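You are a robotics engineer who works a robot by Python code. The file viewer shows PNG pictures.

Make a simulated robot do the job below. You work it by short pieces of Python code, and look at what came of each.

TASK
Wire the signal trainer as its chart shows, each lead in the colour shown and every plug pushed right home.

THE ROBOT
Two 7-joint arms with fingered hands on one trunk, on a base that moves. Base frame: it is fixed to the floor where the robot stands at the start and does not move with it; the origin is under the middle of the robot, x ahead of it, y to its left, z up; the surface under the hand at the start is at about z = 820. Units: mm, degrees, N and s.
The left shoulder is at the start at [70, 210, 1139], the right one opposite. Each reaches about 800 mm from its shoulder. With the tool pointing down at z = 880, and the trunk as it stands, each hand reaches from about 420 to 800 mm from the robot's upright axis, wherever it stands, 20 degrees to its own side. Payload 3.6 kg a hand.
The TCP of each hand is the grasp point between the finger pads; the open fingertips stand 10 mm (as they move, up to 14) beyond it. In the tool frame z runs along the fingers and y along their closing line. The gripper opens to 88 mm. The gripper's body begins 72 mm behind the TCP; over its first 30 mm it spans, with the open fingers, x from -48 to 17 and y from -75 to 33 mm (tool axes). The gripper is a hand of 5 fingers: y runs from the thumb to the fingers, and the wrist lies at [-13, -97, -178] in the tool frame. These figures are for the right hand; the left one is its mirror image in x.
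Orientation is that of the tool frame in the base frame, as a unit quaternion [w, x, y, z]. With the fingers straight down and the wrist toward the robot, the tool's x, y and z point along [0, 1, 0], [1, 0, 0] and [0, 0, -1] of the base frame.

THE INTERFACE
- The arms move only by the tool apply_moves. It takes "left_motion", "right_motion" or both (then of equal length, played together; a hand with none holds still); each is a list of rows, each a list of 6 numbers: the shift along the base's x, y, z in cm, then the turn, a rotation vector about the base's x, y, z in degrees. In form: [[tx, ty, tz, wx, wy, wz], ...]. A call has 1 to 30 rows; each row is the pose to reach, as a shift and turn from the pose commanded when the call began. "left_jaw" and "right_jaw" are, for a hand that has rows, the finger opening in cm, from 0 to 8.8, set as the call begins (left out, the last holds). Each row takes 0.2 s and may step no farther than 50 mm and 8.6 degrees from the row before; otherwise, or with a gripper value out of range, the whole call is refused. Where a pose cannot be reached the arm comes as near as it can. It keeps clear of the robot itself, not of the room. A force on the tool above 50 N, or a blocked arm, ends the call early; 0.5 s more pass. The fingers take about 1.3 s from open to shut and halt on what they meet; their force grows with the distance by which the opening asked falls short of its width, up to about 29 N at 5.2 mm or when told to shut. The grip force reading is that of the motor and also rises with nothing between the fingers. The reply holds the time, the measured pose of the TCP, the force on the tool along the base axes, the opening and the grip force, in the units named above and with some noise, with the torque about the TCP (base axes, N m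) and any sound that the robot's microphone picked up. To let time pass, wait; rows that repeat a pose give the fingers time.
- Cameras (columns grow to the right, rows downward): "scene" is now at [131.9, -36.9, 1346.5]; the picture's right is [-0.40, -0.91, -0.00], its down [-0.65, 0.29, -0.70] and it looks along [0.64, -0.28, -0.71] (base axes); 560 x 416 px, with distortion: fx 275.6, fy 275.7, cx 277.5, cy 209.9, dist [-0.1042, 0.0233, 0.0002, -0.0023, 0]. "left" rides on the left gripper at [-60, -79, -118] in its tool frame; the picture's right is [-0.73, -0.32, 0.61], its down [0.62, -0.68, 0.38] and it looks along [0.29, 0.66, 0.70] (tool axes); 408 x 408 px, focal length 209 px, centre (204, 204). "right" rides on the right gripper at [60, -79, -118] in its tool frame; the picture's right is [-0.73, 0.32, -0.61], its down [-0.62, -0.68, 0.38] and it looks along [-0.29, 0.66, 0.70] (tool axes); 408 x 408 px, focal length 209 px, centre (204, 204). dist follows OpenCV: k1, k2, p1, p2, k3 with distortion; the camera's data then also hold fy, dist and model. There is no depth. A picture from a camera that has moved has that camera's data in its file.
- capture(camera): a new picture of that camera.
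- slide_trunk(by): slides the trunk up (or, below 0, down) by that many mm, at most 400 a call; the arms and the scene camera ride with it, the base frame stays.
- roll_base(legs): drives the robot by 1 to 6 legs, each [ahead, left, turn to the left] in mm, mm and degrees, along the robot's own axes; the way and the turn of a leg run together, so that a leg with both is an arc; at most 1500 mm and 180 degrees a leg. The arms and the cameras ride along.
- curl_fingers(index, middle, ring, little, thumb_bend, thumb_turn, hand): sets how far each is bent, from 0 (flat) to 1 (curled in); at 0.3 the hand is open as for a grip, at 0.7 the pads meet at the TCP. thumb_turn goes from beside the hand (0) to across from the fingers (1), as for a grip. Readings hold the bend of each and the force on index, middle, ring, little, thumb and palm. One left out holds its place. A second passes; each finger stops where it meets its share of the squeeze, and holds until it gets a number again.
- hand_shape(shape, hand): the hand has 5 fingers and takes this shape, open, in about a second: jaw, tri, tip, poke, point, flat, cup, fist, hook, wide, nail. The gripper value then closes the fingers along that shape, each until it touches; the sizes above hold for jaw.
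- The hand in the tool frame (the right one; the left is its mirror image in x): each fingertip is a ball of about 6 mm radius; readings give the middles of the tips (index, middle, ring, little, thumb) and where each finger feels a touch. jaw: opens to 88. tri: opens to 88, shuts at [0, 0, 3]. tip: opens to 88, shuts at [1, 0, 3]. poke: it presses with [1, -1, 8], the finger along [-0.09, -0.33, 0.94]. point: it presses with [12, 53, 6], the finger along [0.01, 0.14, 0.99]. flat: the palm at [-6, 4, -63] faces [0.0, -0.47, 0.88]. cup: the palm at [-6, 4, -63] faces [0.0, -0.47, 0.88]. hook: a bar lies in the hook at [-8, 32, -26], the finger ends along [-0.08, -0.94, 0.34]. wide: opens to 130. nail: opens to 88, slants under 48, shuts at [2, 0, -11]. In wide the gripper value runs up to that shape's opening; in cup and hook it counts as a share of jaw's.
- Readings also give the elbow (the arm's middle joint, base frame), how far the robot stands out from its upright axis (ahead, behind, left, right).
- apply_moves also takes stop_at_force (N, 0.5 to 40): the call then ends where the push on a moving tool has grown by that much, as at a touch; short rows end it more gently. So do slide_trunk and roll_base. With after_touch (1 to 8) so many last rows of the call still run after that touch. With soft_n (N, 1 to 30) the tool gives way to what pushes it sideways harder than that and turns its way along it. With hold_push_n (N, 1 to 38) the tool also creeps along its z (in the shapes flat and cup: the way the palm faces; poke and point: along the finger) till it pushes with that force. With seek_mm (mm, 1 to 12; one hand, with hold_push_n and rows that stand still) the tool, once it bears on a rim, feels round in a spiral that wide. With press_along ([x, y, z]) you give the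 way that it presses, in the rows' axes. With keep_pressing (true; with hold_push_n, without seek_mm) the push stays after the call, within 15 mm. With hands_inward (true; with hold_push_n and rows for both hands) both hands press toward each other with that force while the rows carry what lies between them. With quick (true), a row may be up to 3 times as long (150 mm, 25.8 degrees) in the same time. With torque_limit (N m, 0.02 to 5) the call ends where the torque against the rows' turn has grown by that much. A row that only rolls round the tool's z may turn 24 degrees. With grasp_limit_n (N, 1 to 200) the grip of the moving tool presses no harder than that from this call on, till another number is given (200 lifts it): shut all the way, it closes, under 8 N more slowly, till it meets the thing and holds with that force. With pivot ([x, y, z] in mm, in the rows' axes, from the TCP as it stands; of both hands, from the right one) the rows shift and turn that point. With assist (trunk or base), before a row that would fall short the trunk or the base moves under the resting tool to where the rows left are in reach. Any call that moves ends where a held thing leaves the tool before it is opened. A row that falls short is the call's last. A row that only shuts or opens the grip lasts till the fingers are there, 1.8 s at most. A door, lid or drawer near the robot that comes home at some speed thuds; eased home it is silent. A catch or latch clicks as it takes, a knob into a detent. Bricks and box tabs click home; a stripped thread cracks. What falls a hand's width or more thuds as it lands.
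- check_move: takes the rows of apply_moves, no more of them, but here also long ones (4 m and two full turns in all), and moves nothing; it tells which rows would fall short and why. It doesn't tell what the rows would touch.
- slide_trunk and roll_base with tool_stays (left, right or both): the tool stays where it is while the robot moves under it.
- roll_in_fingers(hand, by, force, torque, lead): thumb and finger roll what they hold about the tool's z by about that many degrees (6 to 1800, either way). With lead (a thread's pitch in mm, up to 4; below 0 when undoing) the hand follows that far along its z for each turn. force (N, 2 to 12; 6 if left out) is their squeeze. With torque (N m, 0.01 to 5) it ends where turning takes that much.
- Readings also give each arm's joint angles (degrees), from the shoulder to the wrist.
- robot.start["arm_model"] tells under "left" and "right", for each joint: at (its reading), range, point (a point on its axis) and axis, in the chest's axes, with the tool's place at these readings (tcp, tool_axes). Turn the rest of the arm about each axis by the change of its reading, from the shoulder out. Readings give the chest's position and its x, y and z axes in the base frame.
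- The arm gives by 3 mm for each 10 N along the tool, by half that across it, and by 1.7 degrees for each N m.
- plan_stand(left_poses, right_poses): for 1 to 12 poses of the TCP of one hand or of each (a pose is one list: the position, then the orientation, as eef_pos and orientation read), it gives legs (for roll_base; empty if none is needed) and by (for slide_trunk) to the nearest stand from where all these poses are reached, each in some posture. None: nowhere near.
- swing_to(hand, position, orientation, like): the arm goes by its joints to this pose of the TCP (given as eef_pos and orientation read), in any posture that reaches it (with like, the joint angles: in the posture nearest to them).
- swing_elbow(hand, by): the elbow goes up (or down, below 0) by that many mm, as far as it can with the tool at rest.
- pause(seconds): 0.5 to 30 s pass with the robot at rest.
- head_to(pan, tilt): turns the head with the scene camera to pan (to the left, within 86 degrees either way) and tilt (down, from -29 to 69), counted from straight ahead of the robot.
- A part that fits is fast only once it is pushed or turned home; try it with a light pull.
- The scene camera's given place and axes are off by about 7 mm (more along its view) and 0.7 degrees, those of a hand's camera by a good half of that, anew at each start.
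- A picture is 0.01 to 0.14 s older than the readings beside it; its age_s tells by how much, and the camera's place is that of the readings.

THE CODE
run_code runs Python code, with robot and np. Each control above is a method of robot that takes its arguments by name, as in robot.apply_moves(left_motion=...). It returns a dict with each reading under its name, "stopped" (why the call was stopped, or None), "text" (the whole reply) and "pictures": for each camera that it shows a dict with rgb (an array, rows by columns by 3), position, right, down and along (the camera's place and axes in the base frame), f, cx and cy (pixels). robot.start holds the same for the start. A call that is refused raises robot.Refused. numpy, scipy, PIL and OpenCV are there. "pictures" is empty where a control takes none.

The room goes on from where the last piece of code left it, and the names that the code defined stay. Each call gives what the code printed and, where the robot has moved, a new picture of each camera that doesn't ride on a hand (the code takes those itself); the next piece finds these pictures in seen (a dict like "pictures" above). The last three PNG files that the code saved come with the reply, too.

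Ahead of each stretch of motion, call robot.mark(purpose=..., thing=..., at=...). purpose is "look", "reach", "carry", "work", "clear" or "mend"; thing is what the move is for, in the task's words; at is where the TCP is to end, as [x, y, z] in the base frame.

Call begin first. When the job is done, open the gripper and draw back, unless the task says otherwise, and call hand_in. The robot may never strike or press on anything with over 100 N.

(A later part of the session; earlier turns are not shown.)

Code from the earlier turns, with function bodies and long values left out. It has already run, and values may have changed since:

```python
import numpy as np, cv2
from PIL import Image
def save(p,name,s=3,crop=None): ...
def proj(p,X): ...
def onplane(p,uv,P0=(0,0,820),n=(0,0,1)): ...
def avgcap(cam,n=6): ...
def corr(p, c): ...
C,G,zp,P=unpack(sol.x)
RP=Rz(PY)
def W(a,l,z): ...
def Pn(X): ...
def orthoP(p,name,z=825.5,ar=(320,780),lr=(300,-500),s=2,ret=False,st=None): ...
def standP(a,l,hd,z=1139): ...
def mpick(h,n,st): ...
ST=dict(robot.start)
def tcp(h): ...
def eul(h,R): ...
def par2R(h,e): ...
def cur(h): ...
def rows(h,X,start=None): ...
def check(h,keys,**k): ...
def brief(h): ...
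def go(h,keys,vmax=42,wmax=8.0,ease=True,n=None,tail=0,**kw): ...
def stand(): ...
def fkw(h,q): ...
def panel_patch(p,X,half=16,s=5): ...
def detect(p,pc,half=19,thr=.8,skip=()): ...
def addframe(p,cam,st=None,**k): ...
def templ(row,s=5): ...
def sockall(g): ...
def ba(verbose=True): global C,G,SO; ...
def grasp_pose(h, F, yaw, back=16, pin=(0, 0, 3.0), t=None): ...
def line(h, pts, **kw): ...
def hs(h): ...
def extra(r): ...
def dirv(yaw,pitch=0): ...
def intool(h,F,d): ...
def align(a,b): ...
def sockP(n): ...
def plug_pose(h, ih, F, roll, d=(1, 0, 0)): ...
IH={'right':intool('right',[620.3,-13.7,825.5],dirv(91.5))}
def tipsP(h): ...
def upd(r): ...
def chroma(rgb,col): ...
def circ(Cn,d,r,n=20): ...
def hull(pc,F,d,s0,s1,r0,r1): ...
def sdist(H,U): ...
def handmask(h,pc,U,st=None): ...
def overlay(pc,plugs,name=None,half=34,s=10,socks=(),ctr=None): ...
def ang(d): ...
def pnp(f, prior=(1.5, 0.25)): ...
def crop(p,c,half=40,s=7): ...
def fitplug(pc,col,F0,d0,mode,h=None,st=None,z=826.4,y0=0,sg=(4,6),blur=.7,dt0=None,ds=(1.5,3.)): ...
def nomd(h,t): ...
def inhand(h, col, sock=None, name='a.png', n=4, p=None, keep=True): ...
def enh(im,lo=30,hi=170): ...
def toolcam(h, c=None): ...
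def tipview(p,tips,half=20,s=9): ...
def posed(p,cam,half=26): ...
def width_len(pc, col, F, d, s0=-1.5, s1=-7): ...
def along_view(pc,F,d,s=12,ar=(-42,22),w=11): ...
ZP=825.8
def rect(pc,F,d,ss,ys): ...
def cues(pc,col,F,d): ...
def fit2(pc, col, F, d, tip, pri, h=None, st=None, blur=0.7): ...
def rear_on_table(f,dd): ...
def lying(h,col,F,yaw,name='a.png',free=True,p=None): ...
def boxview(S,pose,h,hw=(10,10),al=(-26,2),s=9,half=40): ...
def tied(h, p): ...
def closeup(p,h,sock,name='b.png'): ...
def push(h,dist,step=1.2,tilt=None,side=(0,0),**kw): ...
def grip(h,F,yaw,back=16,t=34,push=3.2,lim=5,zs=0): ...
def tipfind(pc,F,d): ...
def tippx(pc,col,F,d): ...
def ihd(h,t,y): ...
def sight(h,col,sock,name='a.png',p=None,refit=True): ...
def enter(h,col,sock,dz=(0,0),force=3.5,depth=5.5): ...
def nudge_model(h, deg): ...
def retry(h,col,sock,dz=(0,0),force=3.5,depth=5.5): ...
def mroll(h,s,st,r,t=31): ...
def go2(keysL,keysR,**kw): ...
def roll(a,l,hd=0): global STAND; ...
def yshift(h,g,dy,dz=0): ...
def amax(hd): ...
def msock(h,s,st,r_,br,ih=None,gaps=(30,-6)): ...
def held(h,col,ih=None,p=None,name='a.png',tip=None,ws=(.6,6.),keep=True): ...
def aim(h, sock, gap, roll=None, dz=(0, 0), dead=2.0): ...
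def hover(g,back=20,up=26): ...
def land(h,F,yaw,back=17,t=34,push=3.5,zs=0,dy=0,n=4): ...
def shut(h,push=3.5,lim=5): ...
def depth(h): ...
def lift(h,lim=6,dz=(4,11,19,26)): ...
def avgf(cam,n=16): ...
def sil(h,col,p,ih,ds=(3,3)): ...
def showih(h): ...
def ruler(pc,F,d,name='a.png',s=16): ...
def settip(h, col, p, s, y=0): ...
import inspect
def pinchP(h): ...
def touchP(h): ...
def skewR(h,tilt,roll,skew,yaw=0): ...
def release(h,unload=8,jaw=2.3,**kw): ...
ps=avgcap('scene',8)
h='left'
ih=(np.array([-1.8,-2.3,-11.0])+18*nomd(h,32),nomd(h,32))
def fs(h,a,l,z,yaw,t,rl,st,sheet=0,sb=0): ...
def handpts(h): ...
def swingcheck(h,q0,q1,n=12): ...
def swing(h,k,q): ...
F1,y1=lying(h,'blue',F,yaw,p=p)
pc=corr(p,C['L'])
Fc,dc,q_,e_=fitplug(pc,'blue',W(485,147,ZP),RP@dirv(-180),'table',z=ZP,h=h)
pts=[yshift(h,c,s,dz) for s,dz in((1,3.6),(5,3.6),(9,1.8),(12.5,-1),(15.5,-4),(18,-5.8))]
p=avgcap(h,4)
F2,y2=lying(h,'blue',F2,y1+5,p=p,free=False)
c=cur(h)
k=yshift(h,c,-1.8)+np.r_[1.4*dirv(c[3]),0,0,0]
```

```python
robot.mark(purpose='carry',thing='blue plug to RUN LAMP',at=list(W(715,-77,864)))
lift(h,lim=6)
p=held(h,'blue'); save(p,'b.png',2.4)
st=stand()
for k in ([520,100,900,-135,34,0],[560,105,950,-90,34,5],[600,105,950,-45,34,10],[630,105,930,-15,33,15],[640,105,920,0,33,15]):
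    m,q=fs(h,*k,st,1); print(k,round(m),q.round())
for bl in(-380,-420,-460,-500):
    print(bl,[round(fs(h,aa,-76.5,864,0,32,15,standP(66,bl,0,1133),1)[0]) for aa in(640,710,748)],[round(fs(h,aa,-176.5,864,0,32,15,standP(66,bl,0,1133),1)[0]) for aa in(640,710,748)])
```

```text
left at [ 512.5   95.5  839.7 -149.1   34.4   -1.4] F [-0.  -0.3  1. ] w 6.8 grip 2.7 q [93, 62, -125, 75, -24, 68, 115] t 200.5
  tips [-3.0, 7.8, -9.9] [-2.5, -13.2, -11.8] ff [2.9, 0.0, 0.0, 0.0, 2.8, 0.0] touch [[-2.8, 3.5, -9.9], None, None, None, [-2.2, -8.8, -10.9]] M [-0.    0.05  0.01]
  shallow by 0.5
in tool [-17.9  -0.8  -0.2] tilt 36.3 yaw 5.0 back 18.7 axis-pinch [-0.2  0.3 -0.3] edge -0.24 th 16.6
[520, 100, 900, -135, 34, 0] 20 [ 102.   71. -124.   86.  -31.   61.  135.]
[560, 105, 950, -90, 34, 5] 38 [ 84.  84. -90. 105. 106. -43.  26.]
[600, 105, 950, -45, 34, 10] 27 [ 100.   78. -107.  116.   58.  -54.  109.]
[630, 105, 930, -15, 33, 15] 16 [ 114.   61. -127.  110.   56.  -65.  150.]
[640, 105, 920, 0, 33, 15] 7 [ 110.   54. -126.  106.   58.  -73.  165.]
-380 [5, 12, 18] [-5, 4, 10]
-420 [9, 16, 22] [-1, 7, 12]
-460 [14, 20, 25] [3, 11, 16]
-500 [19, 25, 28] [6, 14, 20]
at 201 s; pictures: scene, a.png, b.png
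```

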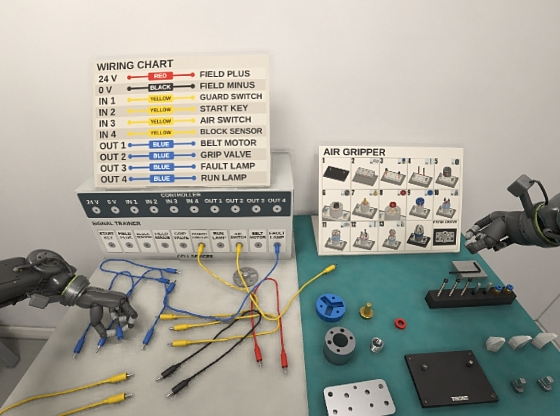

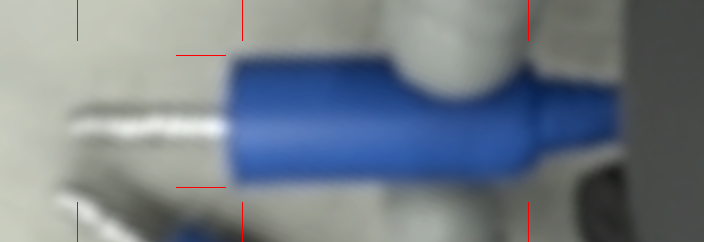

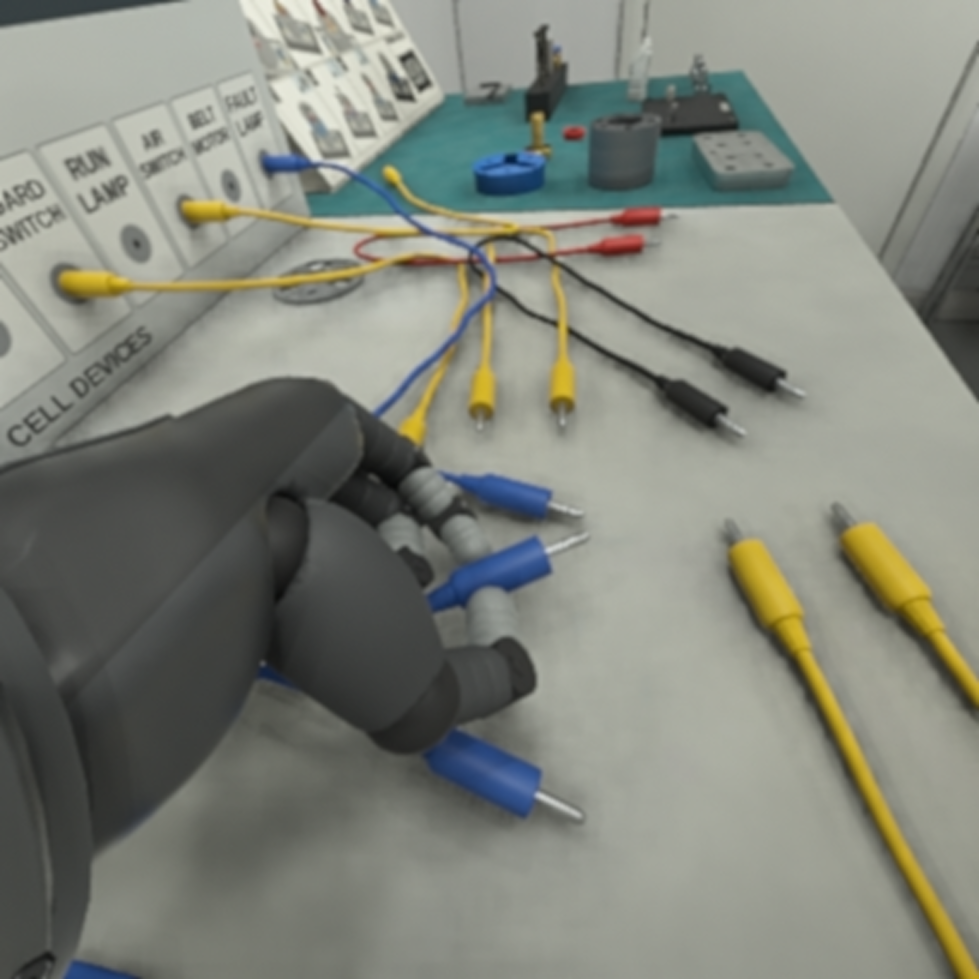

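```python
keys=[[520,100,900,-135,34,0],[560,105,950,-90,34,5],[600,105,950,-45,34,10],[635,110,935,-15,33,15]]
r=check(h,keys)
m,q2=fs(h,*keys[-1],st,1); m,qa=fs(h,*keys[0],st,1)
swingcheck(h,qa,q2,9)
pc=corr(p,C['L'])
for uv in[(930,318),(975,325)]:
    print(Pn(onplane(pc,np.array(uv)/2.4,0)).round())
for uv in[(745,72),(445,95)]: print(Pn(onplane(pc,np.array(uv)/2.4,822)).round())
```

```text
19 rows: left hand would fall short: row 7, 8, 9, 10, 11, 12, 13, 14, 15, 16, 17, 18, 19 (row 7: joint 3, 7 at its end (1 is at the shoulder); short by 4.0 mm and 4.0 degrees; another posture of the arm reaches the last pose; with assist the robot looks for a place from which the rows are in reach)
left fingertips at the last pose, as now bent (base frame): [[643.0, -54.0, 944.0], [617.0, -43.0, 971.0], [602.0, -38.0, 969.0], [592.0, -33.0, 968.0], [631.0, -70.0, 951.0]]
0.00 [519. 101. 899.] [-135.   34.    0.] min z 891 (0) max a 607
0.12 [573.  64. 930.] [-121.   37.   -9.] min z 921 (0) max a 645
0.25 [620.  45. 961.] [-105.   43.  -15.] min z 953 (0) max a 684
0.38 [660.  41. 986.] [-88.  50. -15.] min z 979 (0) max a 711
0.50 [688.  49. 998.] [-72.  55. -11.] min z 985 (4) max a 726
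0.62 [702.  65. 995.] [-57.  57.  -3.] min z 974 (4) max a 734
0.75 [698.  82. 980.] [-43.  53.   5.] min z 955 (4) max a 723
0.88 [676.  98. 957.] [-29.  45.  12.] min z 934 (4) max a 694
1.00 [635. 110. 934.] [-15.  33.  15.] min z 920 (4) max a 647
[[ -571. -1654.     0.]]
[[ -685. -1613.     0.]]
[[ 328. -791.  822.]]
[[ 767. -785.  822.]]
at 201 s; pictures: scene
```

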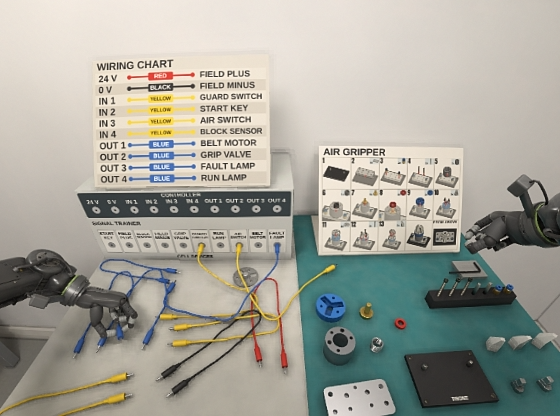

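```python
k1=np.array([510,98,885,-143,34,0.]); k2=np.array([600,125,935,-18,33,15.])
m,q2=fs(h,*k2,st,1); print(m,q2.round())
r=go(h,[k1],grasp_limit_n=9); hs(h); print(depth(h))
swingcheck(h,ST['left_joint angles'],q2,9)
```

```text
15.207652348949466 [ 119.   69. -132.  116.   55.  -63.  144.]
left at [ 508.5   98.5  886.5 -143.    33.9    0.3] F [-0.1  0.7 -0.2] w 6.1 grip 3.7 q [100, 69, -124, 84, -30, 66, 128] t 201.8
  tips [-3.0, 7.8, -9.9] [-2.5, -13.2, -11.8] ff [3.5, 0.0, 0.0, 0.0, 3.4, 0.0] touch [[-4.0, 4.5, -9.6], None, None, None, [-2.2, -7.6, -11.4]] M [0.01 0.01 0.  ]
0.1
0.00 [506. 100. 888.] [-143.   34.    0.] min z 879 (0) max a 598
0.12 [557.  63. 916.] [-128.   35.  -10.] min z 908 (0) max a 633
0.25 [603.  44. 948.] [-112.   40.  -16.] min z 941 (0) max a 670
0.38 [640.  41. 975.] [-94.  47. -17.] min z 968 (0) max a 696
0.50 [666.  52. 990.] [-77.  53. -13.] min z 981 (5) max a 706
0.62 [677.  71. 990.] [-61.  55.  -6.] min z 973 (4) max a 711
0.75 [670.  92. 977.] [-46.  52.   3.] min z 955 (4) max a 698
0.88 [644. 111. 955.] [-32.  45.  11.] min z 934 (4) max a 665
1.00 [599. 125. 933.] [-18.  33.  15.] min z 919 (4) max a 614
at 202 s; pictures: scene
```

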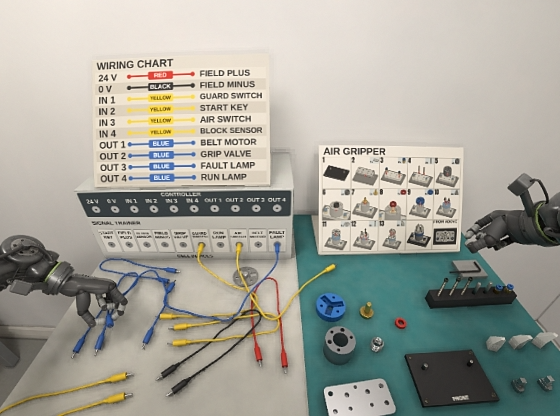

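```python
r=swing(h,k2,q2); hs(h); print(depth(h))
ps=avgcap('scene',4); save(ps,'b.png',3,(0,150,400,416))
p=held(h,'blue',ih=IH[h])
```

```text
Traceback (most recent call last):
  File "code113", line 1, in <module>
    r=swing(h,k2,q2); hs(h); print(depth(h))
  File "code106", line 6, in swing
    r=upd(robot.swing_to(hand=h,position=[float(x) for x in W(*k[:3])],orientation=[float(x) for x in R2Q(par2R(h,k[3:]))],like=[float(x) for x in q])); extra(r); brief(h); return r
          ~~~~~~~~~~~~~~^^^^^^^^^^^^^^^^^^^^^^^^^^^^^^^^^^^^^^^^^^^^^^^^^^^^^^^^^^^^^^^^^^^^^^^^^^^^^^^^^^^^^^^^^^^^^^^^^^^^^^^^^^^^^^^^^^^^^^^^^^^^^^
Refused: it found no way there; nothing moved
at 202 s; pictures: scene
```

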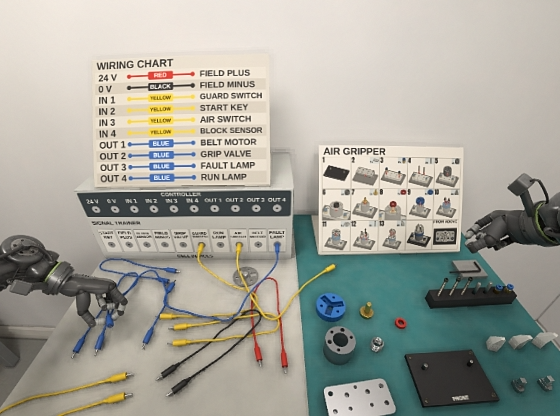

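```python
def jkeys(h,q0,q1,n=9):
    K=[]
    for u in np.linspace(0,1,n):
        o=fkw(h,np.array(q0)+(np.array(q1)-np.array(q0))*u); K.append(np.r_[Pn(o[0]),eul(h,o[1])])
    K=np.array(K); K[:,3]=np.degrees(np.unwrap(np.radians(K[:,3]))); e=cur(h)-K[0]; e[3]=(e[3]+180)%360-180
    K[:,3]+=round((cur(h)[3]-K[0,3])/360)*360
    return [k+e*(1-u) for k,u in zip(K[1:],np.linspace(0,1,n)[1:])]
keys=jkeys(h,ST['left_joint angles'],q2); print(np.round(keys))
r=check(h,keys)
r=check(h,keys[:4]); r=check(h,keys[:5]); r=check(h,keys[:6])
```

```text
[[ 559.   62.  915. -128.   35.   -9.]
 [ 604.   42.  947. -112.   40.  -15.]
 [ 642.   40.  974.  -94.   47.  -17.]
 [ 667.   51.  989.  -77.   53.  -13.]
 [ 678.   70.  989.  -61.   55.   -6.]
 [ 671.   92.  976.  -46.   52.    3.]
 [ 644.  111.  955.  -32.   45.   11.]
 [ 599.  125.  933.  -18.   33.   15.]]
19 rows: every row is in reach
left fingertips at the last pose, as now bent (base frame): [[615.0, -31.0, 941.0], [588.0, -17.0, 969.0], [574.0, -10.0, 967.0], [565.0, -6.0, 966.0], [601.0, -46.0, 948.0]]
10 rows: every row is in reach
left fingertips at the last pose, as now bent (base frame): [[663.0, -125.0, 1000.0], [651.0, -88.0, 1012.0], [651.0, -75.0, 1004.0], [652.0, -65.0, 999.0], [642.0, -122.0, 995.0]]
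13 rows: every row is in reach
left fingertips at the last pose, as now bent (base frame): [[678.0, -107.0, 999.0], [658.0, -74.0, 1011.0], [654.0, -61.0, 1003.0], [651.0, -53.0, 997.0], [657.0, -110.0, 997.0]]
15 rows: every row is in reach
left fingertips at the last pose, as now bent (base frame): [[676.0, -84.0, 985.0], [651.0, -56.0, 1001.0], [642.0, -45.0, 993.0], [637.0, -37.0, 988.0], [656.0, -91.0, 986.0]]
at 202 s; pictures: scene
```

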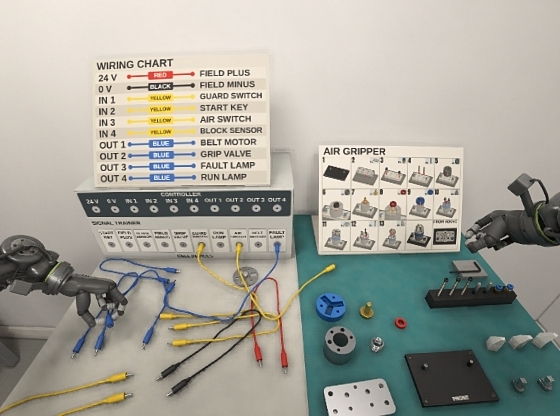

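```python
sh=np.array([0,211,0,0,0,0.])
pre=plug_pose(h,ih,sockP('L6')-[25,0,0],15)
kk=keys[:6]+[np.array([660,118,952,-28,43,11.]),np.array([650,132,928,-10,35,15.])]
r=check(h,kk+[pre+sh,pre+sh+[36,0,0,0,0,0]])
if 'every row' in r['text']:
    r=go(h,kk); hs(h); print(depth(h))
    ps=avgcap('scene',4); save(ps,'b.png',3,(0,150,400,416))
    p=held(h,'blue',ih=IH[h])
```

```text
23 rows: every row is in reach
left fingertips at the last pose, as now bent (base frame): [[760.0, -63.0, 872.0], [731.0, -58.0, 900.0], [716.0, -56.0, 898.0], [705.0, -55.0, 897.0], [752.0, -81.0, 878.0]]
left at [649.8 129.9 927.9  -9.9  34.9  15.1] F [-0.4  1.   0. ] w 6.6 grip 3.9 q [107, 62, -120, 105, 54, -66, 151] t 206.4
  tips [-3.0, 7.8, -9.9] [-2.6, -12.4, -11.8] ff [3.7, 0.0, 0.0, 0.0, 3.7, 0.0] touch [[-3.2, 4.1, -10.9], None, None, None, [-2.7, -7.7, -10.9]] M [-0.02 -0.01  0.01]
-0.1
in tool [-22.8  -0.6  -6.1] tilt 14.6 yaw 4.0 back 20.6 axis-pinch [-0.1  0.2 -0.4] edge -0.32 th -1.2
at 206 s; pictures: scene, b.png, a.png
```

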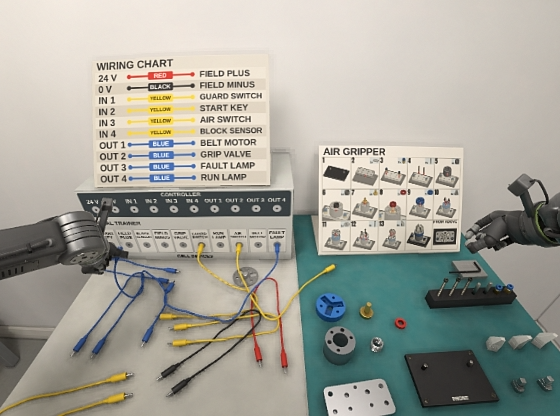

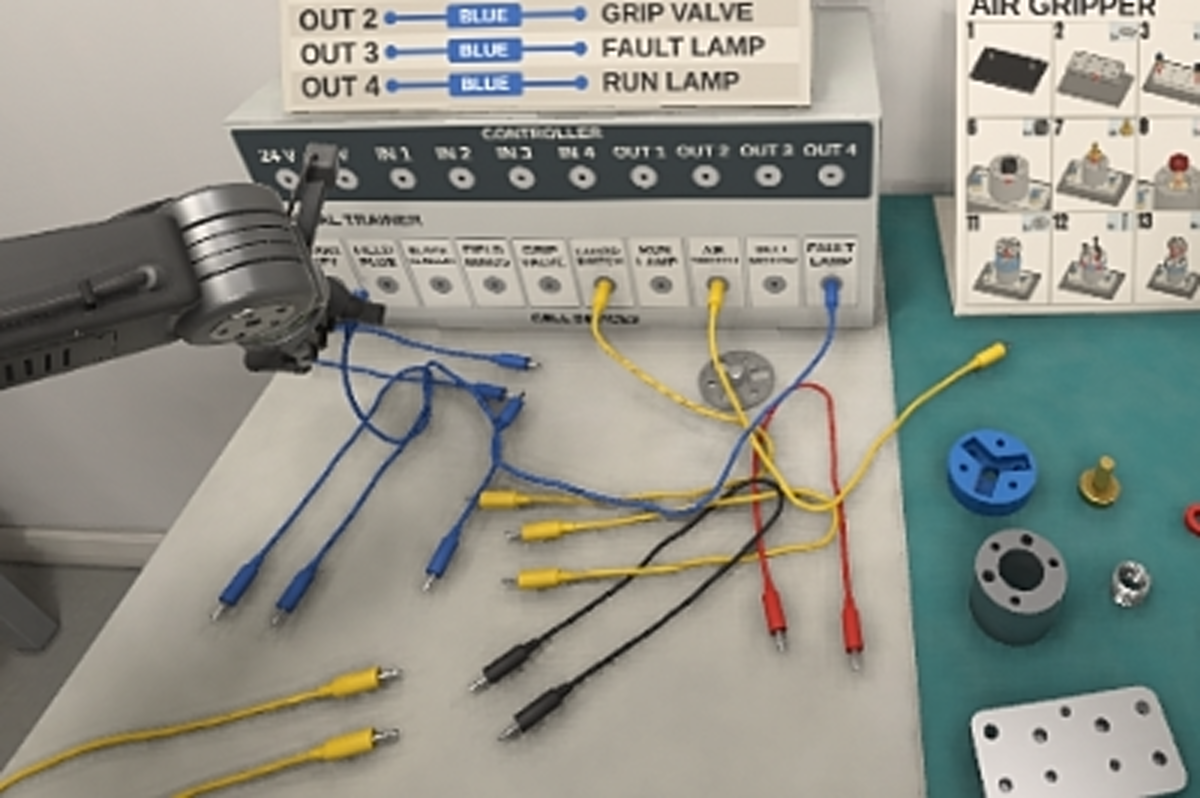

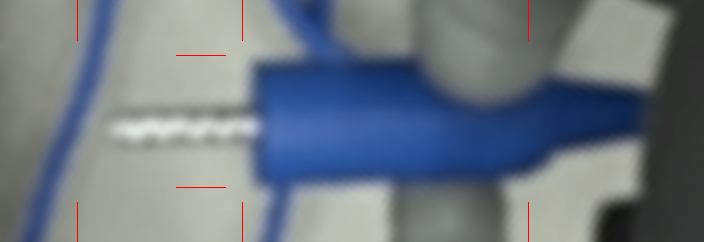

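```python
r=roll(64,-430,0); hs(h); print(depth(h))
ps=avgcap('scene',6); save(ps,'b.png',3,(0,150,400,416))
p=avgcap(h,6); save(p,'c.png',2.4)
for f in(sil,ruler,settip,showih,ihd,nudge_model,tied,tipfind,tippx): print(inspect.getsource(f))
p=held(h,'blue',p=p,ih=(np.array([-2.8,-2.2,-10.9])+19*nomd(h,28),nomd(h,28)))
```

```text
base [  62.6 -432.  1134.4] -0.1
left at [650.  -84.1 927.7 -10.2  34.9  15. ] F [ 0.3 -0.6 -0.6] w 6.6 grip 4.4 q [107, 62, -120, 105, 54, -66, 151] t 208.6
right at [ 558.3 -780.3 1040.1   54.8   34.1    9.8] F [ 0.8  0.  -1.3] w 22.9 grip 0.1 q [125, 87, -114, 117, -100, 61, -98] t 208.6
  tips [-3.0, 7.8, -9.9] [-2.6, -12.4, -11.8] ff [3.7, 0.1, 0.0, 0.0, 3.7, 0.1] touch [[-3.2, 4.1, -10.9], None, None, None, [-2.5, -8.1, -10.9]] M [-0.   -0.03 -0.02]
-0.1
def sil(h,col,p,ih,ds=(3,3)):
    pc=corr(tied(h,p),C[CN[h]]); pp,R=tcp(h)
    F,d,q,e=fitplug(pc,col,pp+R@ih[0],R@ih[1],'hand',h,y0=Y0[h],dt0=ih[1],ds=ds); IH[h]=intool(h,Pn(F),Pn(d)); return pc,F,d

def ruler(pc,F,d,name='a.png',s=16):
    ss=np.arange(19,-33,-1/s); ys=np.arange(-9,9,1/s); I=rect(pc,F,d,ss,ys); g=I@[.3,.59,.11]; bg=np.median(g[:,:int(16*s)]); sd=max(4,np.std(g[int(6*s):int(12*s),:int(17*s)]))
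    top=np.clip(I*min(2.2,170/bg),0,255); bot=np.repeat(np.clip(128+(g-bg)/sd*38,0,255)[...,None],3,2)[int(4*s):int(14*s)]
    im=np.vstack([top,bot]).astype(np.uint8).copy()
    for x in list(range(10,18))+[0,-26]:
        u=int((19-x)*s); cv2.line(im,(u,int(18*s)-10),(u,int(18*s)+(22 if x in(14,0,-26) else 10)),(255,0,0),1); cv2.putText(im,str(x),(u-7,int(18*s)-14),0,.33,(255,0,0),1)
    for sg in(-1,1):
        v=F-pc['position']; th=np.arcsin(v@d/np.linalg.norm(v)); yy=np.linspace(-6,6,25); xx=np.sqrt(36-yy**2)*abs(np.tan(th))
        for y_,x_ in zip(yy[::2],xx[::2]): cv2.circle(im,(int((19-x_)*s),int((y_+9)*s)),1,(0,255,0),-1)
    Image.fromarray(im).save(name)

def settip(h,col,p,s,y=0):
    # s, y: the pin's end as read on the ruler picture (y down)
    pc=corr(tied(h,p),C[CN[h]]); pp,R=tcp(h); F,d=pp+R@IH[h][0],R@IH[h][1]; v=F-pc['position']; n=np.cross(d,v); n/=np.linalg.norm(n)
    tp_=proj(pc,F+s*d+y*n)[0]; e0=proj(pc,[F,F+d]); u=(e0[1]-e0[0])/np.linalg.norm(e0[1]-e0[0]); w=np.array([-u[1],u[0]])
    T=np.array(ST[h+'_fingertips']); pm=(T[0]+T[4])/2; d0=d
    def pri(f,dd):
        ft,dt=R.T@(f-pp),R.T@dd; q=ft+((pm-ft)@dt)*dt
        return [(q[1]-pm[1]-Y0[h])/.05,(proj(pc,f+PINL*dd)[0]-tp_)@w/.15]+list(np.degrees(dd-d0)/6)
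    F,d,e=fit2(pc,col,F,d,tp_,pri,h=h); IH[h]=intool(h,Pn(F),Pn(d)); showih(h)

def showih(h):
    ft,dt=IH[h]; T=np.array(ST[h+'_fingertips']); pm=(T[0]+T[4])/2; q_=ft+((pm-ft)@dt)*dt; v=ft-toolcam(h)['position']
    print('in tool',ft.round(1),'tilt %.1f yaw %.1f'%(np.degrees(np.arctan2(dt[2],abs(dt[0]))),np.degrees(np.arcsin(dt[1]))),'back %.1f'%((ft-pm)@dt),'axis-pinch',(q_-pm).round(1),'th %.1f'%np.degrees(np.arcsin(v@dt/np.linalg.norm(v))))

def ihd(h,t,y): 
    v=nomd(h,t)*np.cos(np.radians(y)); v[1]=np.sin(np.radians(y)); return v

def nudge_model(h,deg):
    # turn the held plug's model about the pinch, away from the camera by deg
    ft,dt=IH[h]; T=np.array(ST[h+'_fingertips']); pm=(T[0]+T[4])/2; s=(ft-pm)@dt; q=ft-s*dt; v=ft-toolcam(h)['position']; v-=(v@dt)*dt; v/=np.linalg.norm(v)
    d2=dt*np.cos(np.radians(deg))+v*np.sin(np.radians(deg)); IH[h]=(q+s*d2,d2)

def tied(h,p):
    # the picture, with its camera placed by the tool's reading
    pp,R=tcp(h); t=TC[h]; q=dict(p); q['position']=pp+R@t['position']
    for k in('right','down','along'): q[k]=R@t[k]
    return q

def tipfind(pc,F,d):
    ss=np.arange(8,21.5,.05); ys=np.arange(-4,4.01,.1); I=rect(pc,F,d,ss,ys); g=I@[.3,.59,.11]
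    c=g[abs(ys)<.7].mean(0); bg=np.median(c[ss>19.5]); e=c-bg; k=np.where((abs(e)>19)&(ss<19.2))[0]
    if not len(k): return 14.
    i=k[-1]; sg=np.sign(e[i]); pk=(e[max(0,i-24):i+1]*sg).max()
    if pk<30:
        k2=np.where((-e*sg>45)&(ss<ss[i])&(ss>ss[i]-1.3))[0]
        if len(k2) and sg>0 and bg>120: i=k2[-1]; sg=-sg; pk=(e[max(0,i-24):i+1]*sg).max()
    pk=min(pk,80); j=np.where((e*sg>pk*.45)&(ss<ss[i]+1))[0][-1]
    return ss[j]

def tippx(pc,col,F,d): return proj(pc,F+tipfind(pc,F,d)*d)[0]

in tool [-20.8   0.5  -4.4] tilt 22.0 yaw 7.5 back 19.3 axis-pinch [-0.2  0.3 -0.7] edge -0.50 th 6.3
at 211 s; pictures: scene, b.png, c.png, a.png
```

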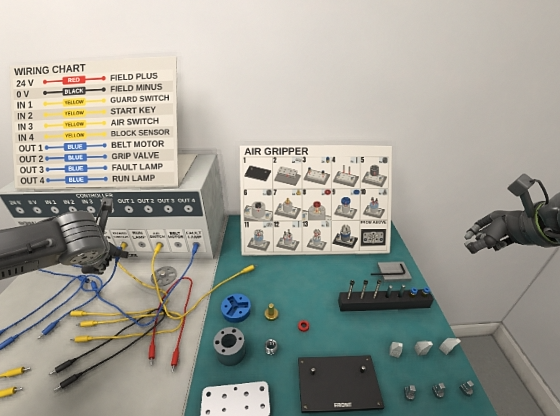

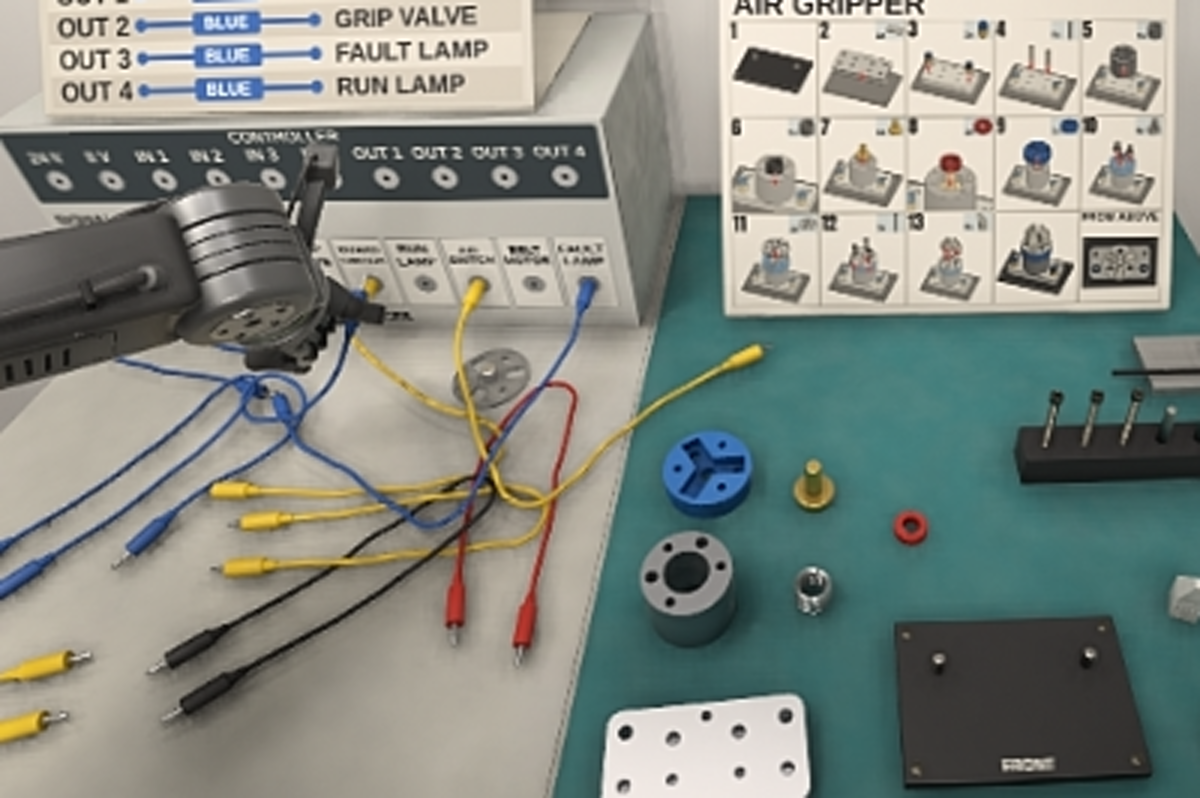

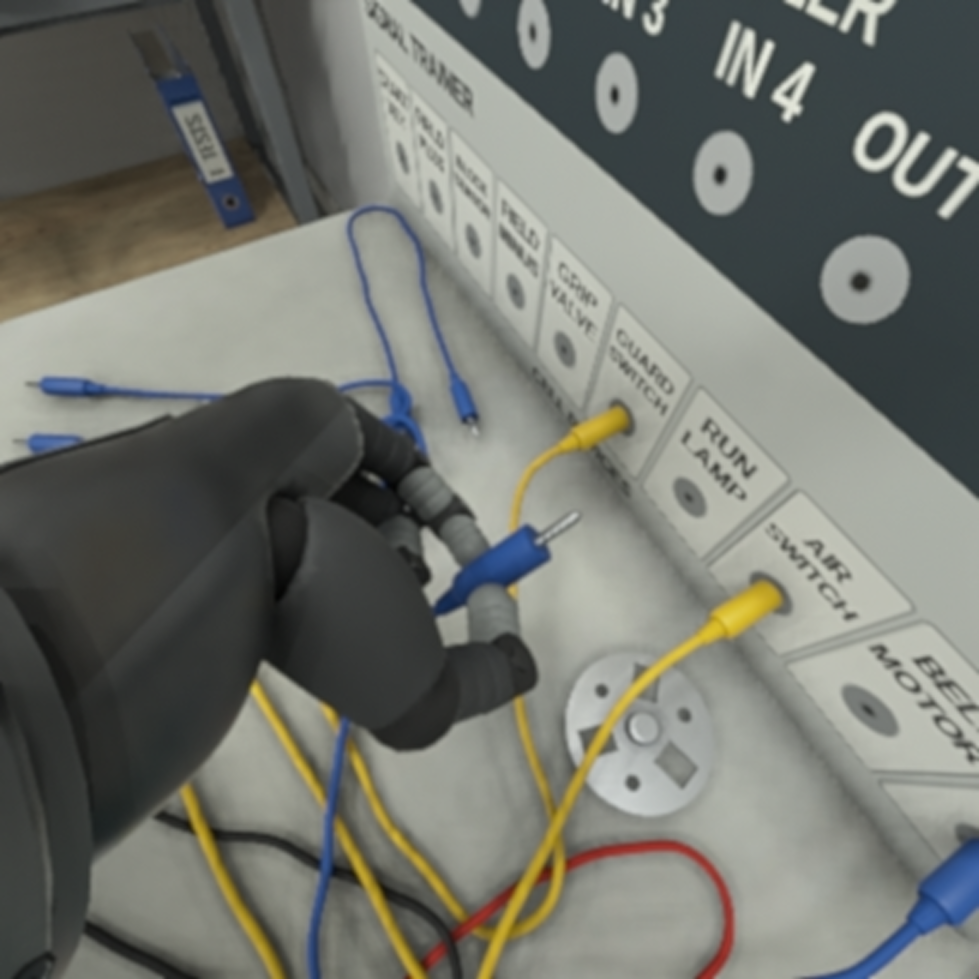

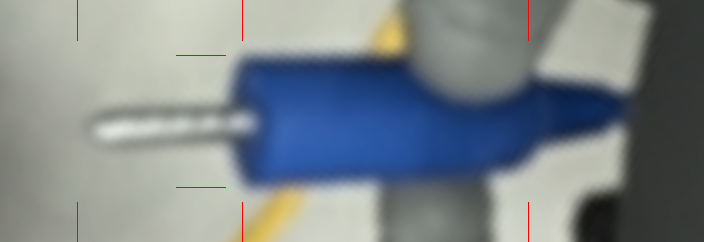

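```python
pc=corr(tied(h,p),C['L']); pp,R=tcp(h); T=np.array(ST[h+'_fingertips']); pm=(T[0]+T[4])/2
F,d=pp+R@IH[h][0],R@IH[h][1]
base_px=proj(pc,F-0.6*d)[0]; tip_px=proj(pc,F+13.75*d+0.3*np.cross(d,F-pc['position'])/np.linalg.norm(np.cross(d,F-pc['position'])))[0]
ci=proj(pc,F)[0].round().astype(int); print(ci,base_px,tip_px)
im=enh(crop(p,ci,28,18),20,230); Image.fromarray(im).save('a.png')
pcs=posed(ps,'S'); cs=proj(pcs,pp+R@pm)[0].round().astype(int); print(cs)
Image.fromarray(enh(crop(ps,cs,30,16),10,220)).save('b.png')
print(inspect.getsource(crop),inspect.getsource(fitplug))
orthoP(pcs,'c.png',ZP,(480,760),(200,-160),3)
```

```text
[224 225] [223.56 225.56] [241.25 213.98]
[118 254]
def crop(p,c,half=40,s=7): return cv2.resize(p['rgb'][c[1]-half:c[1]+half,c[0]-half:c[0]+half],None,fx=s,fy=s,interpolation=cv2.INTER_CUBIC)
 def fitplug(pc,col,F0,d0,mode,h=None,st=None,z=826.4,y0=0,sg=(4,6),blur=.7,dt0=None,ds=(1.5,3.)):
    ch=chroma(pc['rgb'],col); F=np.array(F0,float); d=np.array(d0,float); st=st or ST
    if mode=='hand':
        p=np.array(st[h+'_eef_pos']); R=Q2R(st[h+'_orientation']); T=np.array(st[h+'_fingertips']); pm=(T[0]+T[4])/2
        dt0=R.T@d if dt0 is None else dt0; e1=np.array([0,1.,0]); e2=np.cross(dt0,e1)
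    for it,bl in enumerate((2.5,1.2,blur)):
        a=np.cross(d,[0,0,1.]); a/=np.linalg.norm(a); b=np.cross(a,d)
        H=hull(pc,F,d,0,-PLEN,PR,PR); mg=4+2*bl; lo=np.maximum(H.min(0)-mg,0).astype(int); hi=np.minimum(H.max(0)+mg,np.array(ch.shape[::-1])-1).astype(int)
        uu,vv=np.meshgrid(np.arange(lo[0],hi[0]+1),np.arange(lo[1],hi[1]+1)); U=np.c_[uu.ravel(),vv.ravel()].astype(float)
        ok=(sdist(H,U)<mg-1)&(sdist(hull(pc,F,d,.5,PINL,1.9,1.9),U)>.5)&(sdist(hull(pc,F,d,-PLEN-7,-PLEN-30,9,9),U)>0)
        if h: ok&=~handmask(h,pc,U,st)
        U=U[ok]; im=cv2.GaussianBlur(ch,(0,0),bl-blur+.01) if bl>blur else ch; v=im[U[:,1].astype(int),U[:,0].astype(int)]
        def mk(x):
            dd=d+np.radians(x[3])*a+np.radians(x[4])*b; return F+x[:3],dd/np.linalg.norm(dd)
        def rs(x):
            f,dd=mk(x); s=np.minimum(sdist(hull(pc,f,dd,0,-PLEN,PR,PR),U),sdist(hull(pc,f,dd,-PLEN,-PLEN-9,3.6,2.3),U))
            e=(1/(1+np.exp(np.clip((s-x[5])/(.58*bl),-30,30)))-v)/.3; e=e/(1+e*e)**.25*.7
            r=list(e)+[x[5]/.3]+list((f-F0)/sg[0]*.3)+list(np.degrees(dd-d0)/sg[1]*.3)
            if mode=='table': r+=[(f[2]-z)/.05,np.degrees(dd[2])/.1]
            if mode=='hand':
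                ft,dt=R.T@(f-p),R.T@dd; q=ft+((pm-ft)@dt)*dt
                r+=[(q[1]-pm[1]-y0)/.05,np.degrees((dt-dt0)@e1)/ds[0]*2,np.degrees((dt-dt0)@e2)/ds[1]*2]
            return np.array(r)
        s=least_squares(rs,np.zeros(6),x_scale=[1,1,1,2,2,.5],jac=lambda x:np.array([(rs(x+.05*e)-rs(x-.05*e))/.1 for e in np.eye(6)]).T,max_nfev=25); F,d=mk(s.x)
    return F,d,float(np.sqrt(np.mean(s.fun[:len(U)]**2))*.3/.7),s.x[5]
at 211 s; pictures: a.png, b.png, c.png
```

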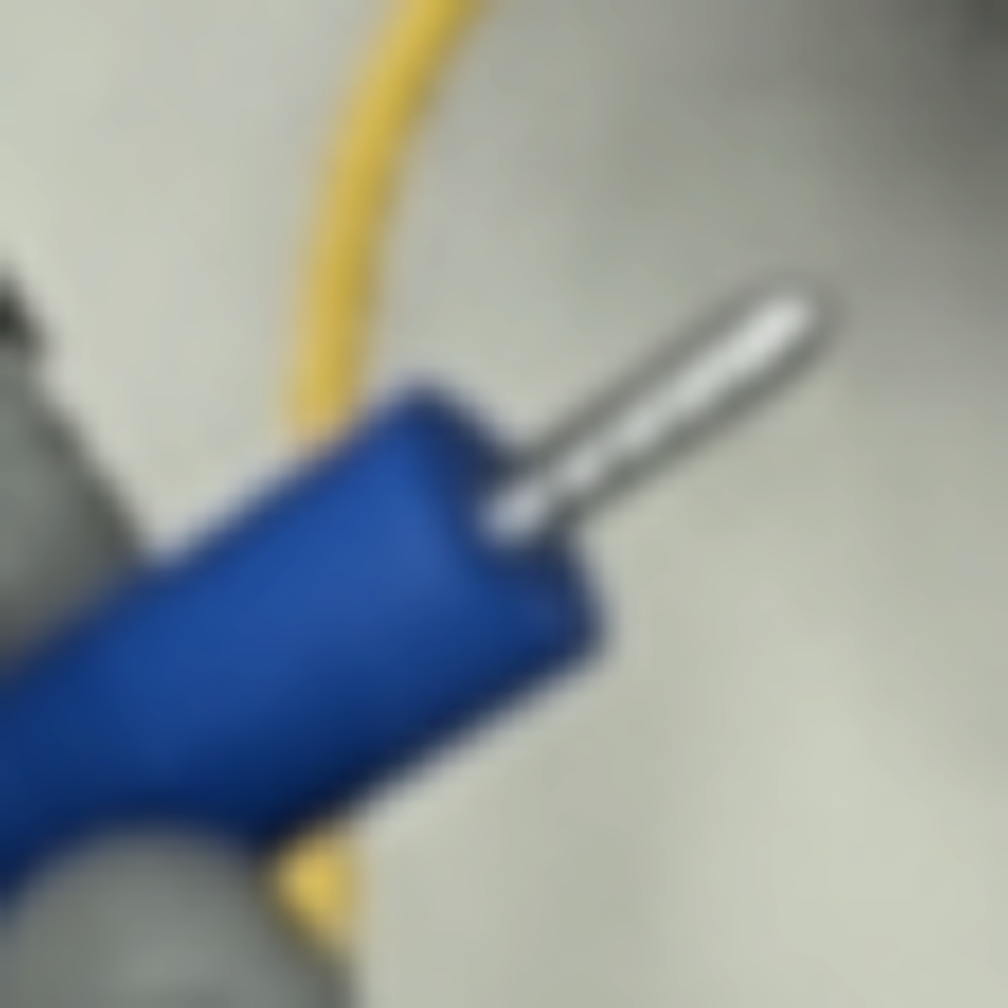

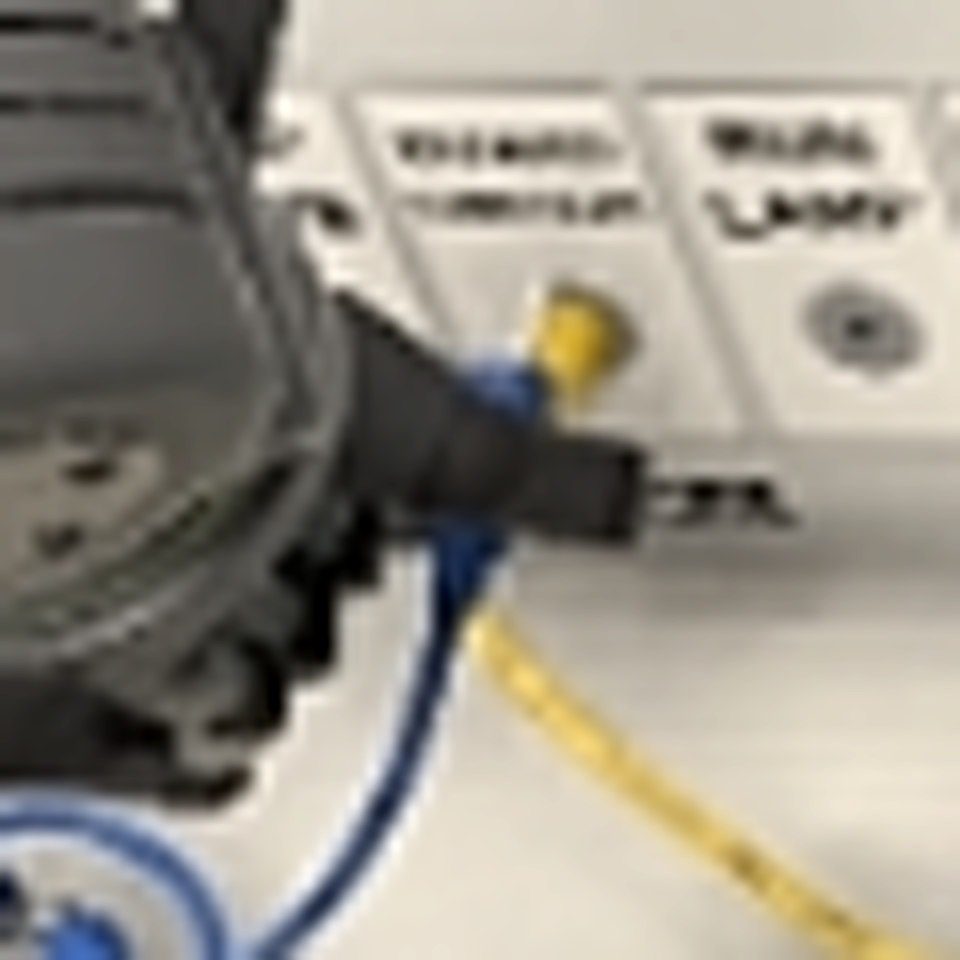

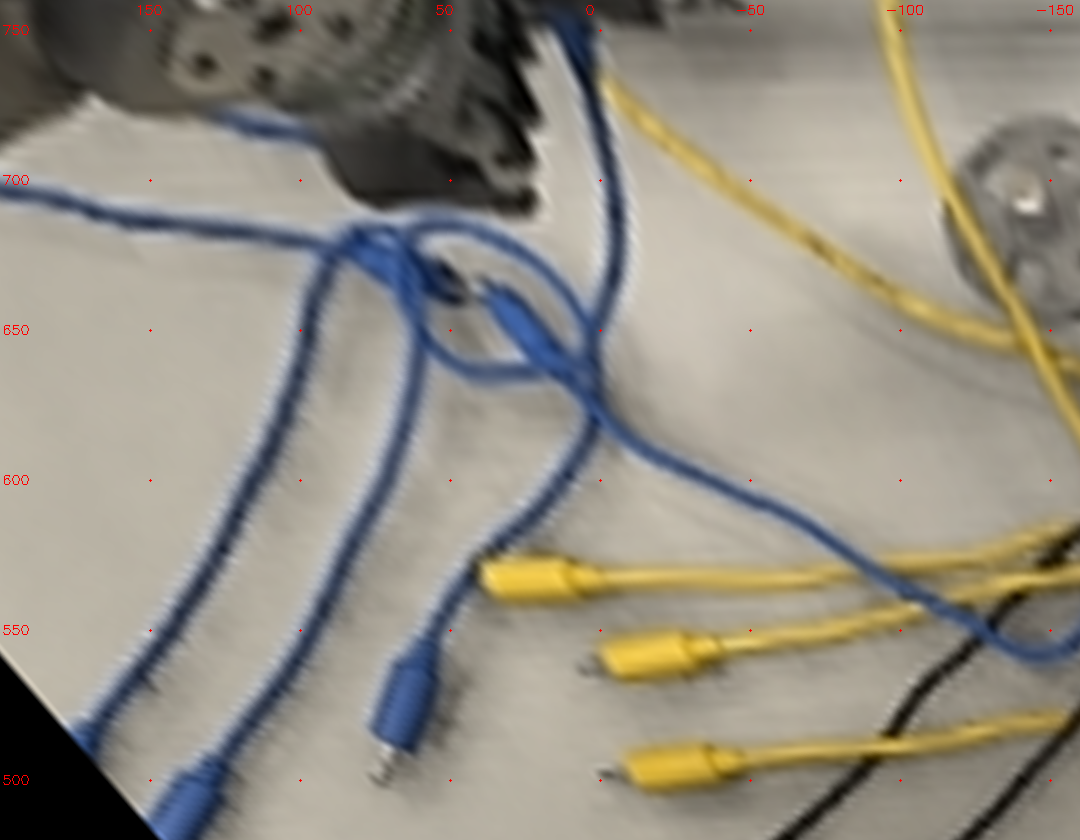

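```python
def ray3d(pa,pb,uv,col,zs=np.arange(820,900,1.)):
    ch=cv2.GaussianBlur(chroma(pb['rgb'],col).astype(np.float32),(0,0),.6); X=np.array([onplane(pa,np.array(uv,float),z) for z in zs]); q=proj(pb,X).astype(np.float32)
    v=cv2.remap(ch,q[:,0][None],q[:,1][None],cv2.INTER_LINEAR)[0]; pk=[i for i in range(1,len(v)-1) if v[i]>.25 and v[i]>=v[i-1] and v[i]>v[i+1]]
    return [Pn(X[i]).round().tolist() for i in pk]
for uv in[(570,443),(530,470),(516,510),(514,595),(519,705),(535,770),(555,830)]: print('E',ray3d(pc,pcs,np.array(uv)/2.4,'yellow'))
for uv in[(700,645),(650,685),(600,750),(565,820)]: print('H',ray3d(pc,pcs,np.array(uv)/2.4,'yellow'))
for uv in[(343,740),(330,810),(320,900)]: print('B',ray3d(pc,pcs,np.array(uv)/2.4,'blue'))
pc,F,d=sil(h,'blue',p,(pm+19*ihd(h,2,4),ihd(h,2,4))); showih(h); ruler(pc,F,d)
```

```text
Traceback (most recent call last):
  File "code118", line 5, in <module>
    for uv in[(570,443),(530,470),(516,510),(514,595),(519,705),(535,770),(555,830)]: print('E',ray3d(pc,pcs,np.array(uv)/2.4,'yellow'))
                                                                                                ~~~~~^^^^^^^^^^^^^^^^^^^^^^^^^^^^^^^^^^
  File "code118", line 2, in ray3d
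    ch=cv2.GaussianBlur(chroma(pb['rgb'],col).astype(np.float32),(0,0),.6); X=np.array([onplane(pa,np.array(uv,float),z) for z in zs]); q=proj(pb,X).astype(np.float32)
                                                                                                                                          ~~~~^^^^^^
  File "code2", line 10, in proj
    x=c[:,0]/c[:,2]; y=c[:,1]/c[:,2]
             ~^^^^^
IndexError: index 2 is out of bounds for axis 1 with size 1
at 211 s; pictures: none, as the robot has not moved
```

```python
def ray3d(pa,pb,uv,col,zs=np.arange(820,900,1.)):
    ch=cv2.GaussianBlur(chroma(pb['rgb'],col).astype(np.float32),(0,0),.6); X=np.array([np.ravel(onplane(pa,np.array(uv,float),z)) for z in zs]); q=proj(pb,X).astype(np.float32)
    v=cv2.remap(ch,q[:,0][None].copy(),q[:,1][None].copy(),cv2.INTER_LINEAR)[0]; pk=[i for i in range(1,len(v)-1) if v[i]>.25 and v[i]>=v[i-1] and v[i]>v[i+1]]
    return [Pn(X[i]).round().tolist() for i in pk]
for uv in[(570,443),(530,470),(516,510),(514,595),(519,705),(535,770),(555,830)]: print('E',ray3d(pc,pcs,np.array(uv)/2.4,'yellow'))
for uv in[(700,645),(650,685),(600,750),(565,820)]: print('H',ray3d(pc,pcs,np.array(uv)/2.4,'yellow'))
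for uv in[(343,740),(330,810),(320,900)]: print('B',ray3d(pc,pcs,np.array(uv)/2.4,'blue'))
pc,F,d=sil(h,'blue',p,(pm+19*ihd(h,2,4),ihd(h,2,4))); showih(h); ruler(pc,F,d)
```

```text
E []
E [[715.0, -15.0, 837.0]]
E [[691.0, -38.0, 855.0], [689.0, -40.0, 860.0]]
E [[670.0, -71.0, 844.0], [670.0, -71.0, 846.0], [670.0, -72.0, 848.0]]
E [[649.0, -112.0, 836.0]]
E [[642.0, -137.0, 833.0]]
E [[638.0, -160.0, 824.0], [636.0, -154.0, 860.0]]
H [[715.0, -130.0, 878.0]]
H [[690.0, -132.0, 876.0]]
H [[664.0, -141.0, 864.0], [663.0, -140.0, 870.0], [662.0, -140.0, 875.0]]
H [[641.0, -153.0, 860.0], [640.0, -152.0, 866.0], [640.0, -152.0, 871.0], [640.0, -151.0, 876.0]]
B [[575.0, -85.0, 824.0]]
B [[561.0, -107.0, 826.0], [561.0, -107.0, 828.0]]
B [[547.0, -133.0, 828.0]]
in tool [-22.1  -2.3  -9.1] tilt 5.5 yaw -0.8 back 19.3 axis-pinch [-0.   0.3 -0.1] th -12.1
at 211 s; pictures: a.png
```

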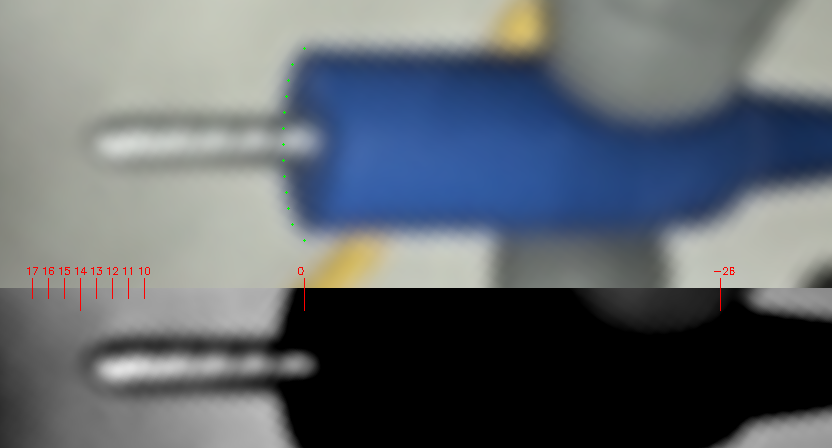

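```python
def pinpose(h,P,e):
    T=np.array(ST[h+'_fingertips']); return np.r_[np.array(P,float)-Pn(par2R(h,e)@((T[0]+T[4])/2)),e]
T=np.array(ST[h+'_fingertips']); R_=RP.T@par2R(h,[-20,31,0]); dh=(R_@(T[4]-T[0]))[2]; print(dh)
e=[-20,31,-1.5]
keys=[pinpose(h,[636,-60,880],[-18,32,4]),pinpose(h,[637,-56,838],e),pinpose(h,[646,-58,829],e)]
r=check(h,keys+[pinpose(h,[640,-58,870],[-15,32,5]),pre])
st=stand(); print([round(fs(h,*k,st,1)[0]) for k in keys])
if 'every row' in r['text']:
    robot.mark(purpose='mend',thing='level the blue plug in the pinch',at=list(W(*keys[-1][:3])))
    r=go(h,keys[:2],vmax=25); r=go(h,keys[2:],vmax=6,stop_at_force=5); hs(h); tipsP(h)
    r=line(h,[cur(h)]*3,hold_push_n=3,press_along=[0,0,-1]); hs(h); tipsP(h); print(depth(h))
    p=avgcap(h,6); save(p,'b.png',2.4); pc,F,d=sil(h,'blue',p,(pm+19*ihd(h,29,4),ihd(h,29,4))); showih(h); ruler(pc,F,d)
```

```text
1.4226026413699921
8 rows: every row is in reach
left fingertips at the last pose, as now bent (base frame): [[667.0, -255.0, 872.0], [639.0, -251.0, 900.0], [623.0, -248.0, 899.0], [613.0, -247.0, 897.0], [661.0, -274.0, 879.0]]
[20, 19, 20]
left at [638.5 -55.4 828.5 -19.7  30.9  -1.3] F [ 0.  -0.5  1.3] w 6.9 grip 3.9 q [91, 61, -121, 102, 29, -63, 150] t 215.5
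left at [649.7 -55.6 818.8 -20.1  31.1  -1.5] F [-1.8  0.8  2.2] w 6.7 grip 8.7 q [89, 59, -120, 99, 28, -62, 151] t 217.2
  tips [-2.7, 6.6, -9.5] [-2.4, -11.9, -11.5] ff [5.2, 0.0, 0.1, 0.1, 5.5, 0.1] touch [[-2.4, 4.5, -10.9], None, None, None, [-2.9, -8.0, -12.2]] M [ 0.09  0.08 -0.02]
  ballsP [array([649.5, -48.7, 828.5]), array([641.9, -65.7, 829.6])] touchP [array([647.8, -50.4, 829.5]), array([643.3, -62.1, 830.5])]
left at [650.7 -56.7 818.  -20.1  31.1  -1.5] F [0.3 1.6 2.6] w 5.0 grip 8.9 q [89, 59, -120, 99, 28, -61, 151] t 217.9
  tips [-5.0, 6.4, -9.6] [-2.4, -11.9, -11.5] ff [7.6, 0.0, 0.0, 0.0, 7.9, 0.0] touch [[-4.8, 3.4, -9.9], None, None, None, [-3.5, -7.9, -12.2]] M [ 0.04  0.13 -0.05]
  ballsP [array([652.1, -50.7, 829. ]), array([642.8, -66.8, 828.8])] touchP [array([650.8, -53.4, 829. ]), array([644.7, -63.2, 830. ])]
-0.7
in tool [-19.3  -2.6  -0.5] tilt 31.9 yaw -0.6 back 18.6 axis-pinch [0.2 0.3 0.3] th 10.5
at 218 s; pictures: scene, b.png, a.png
```

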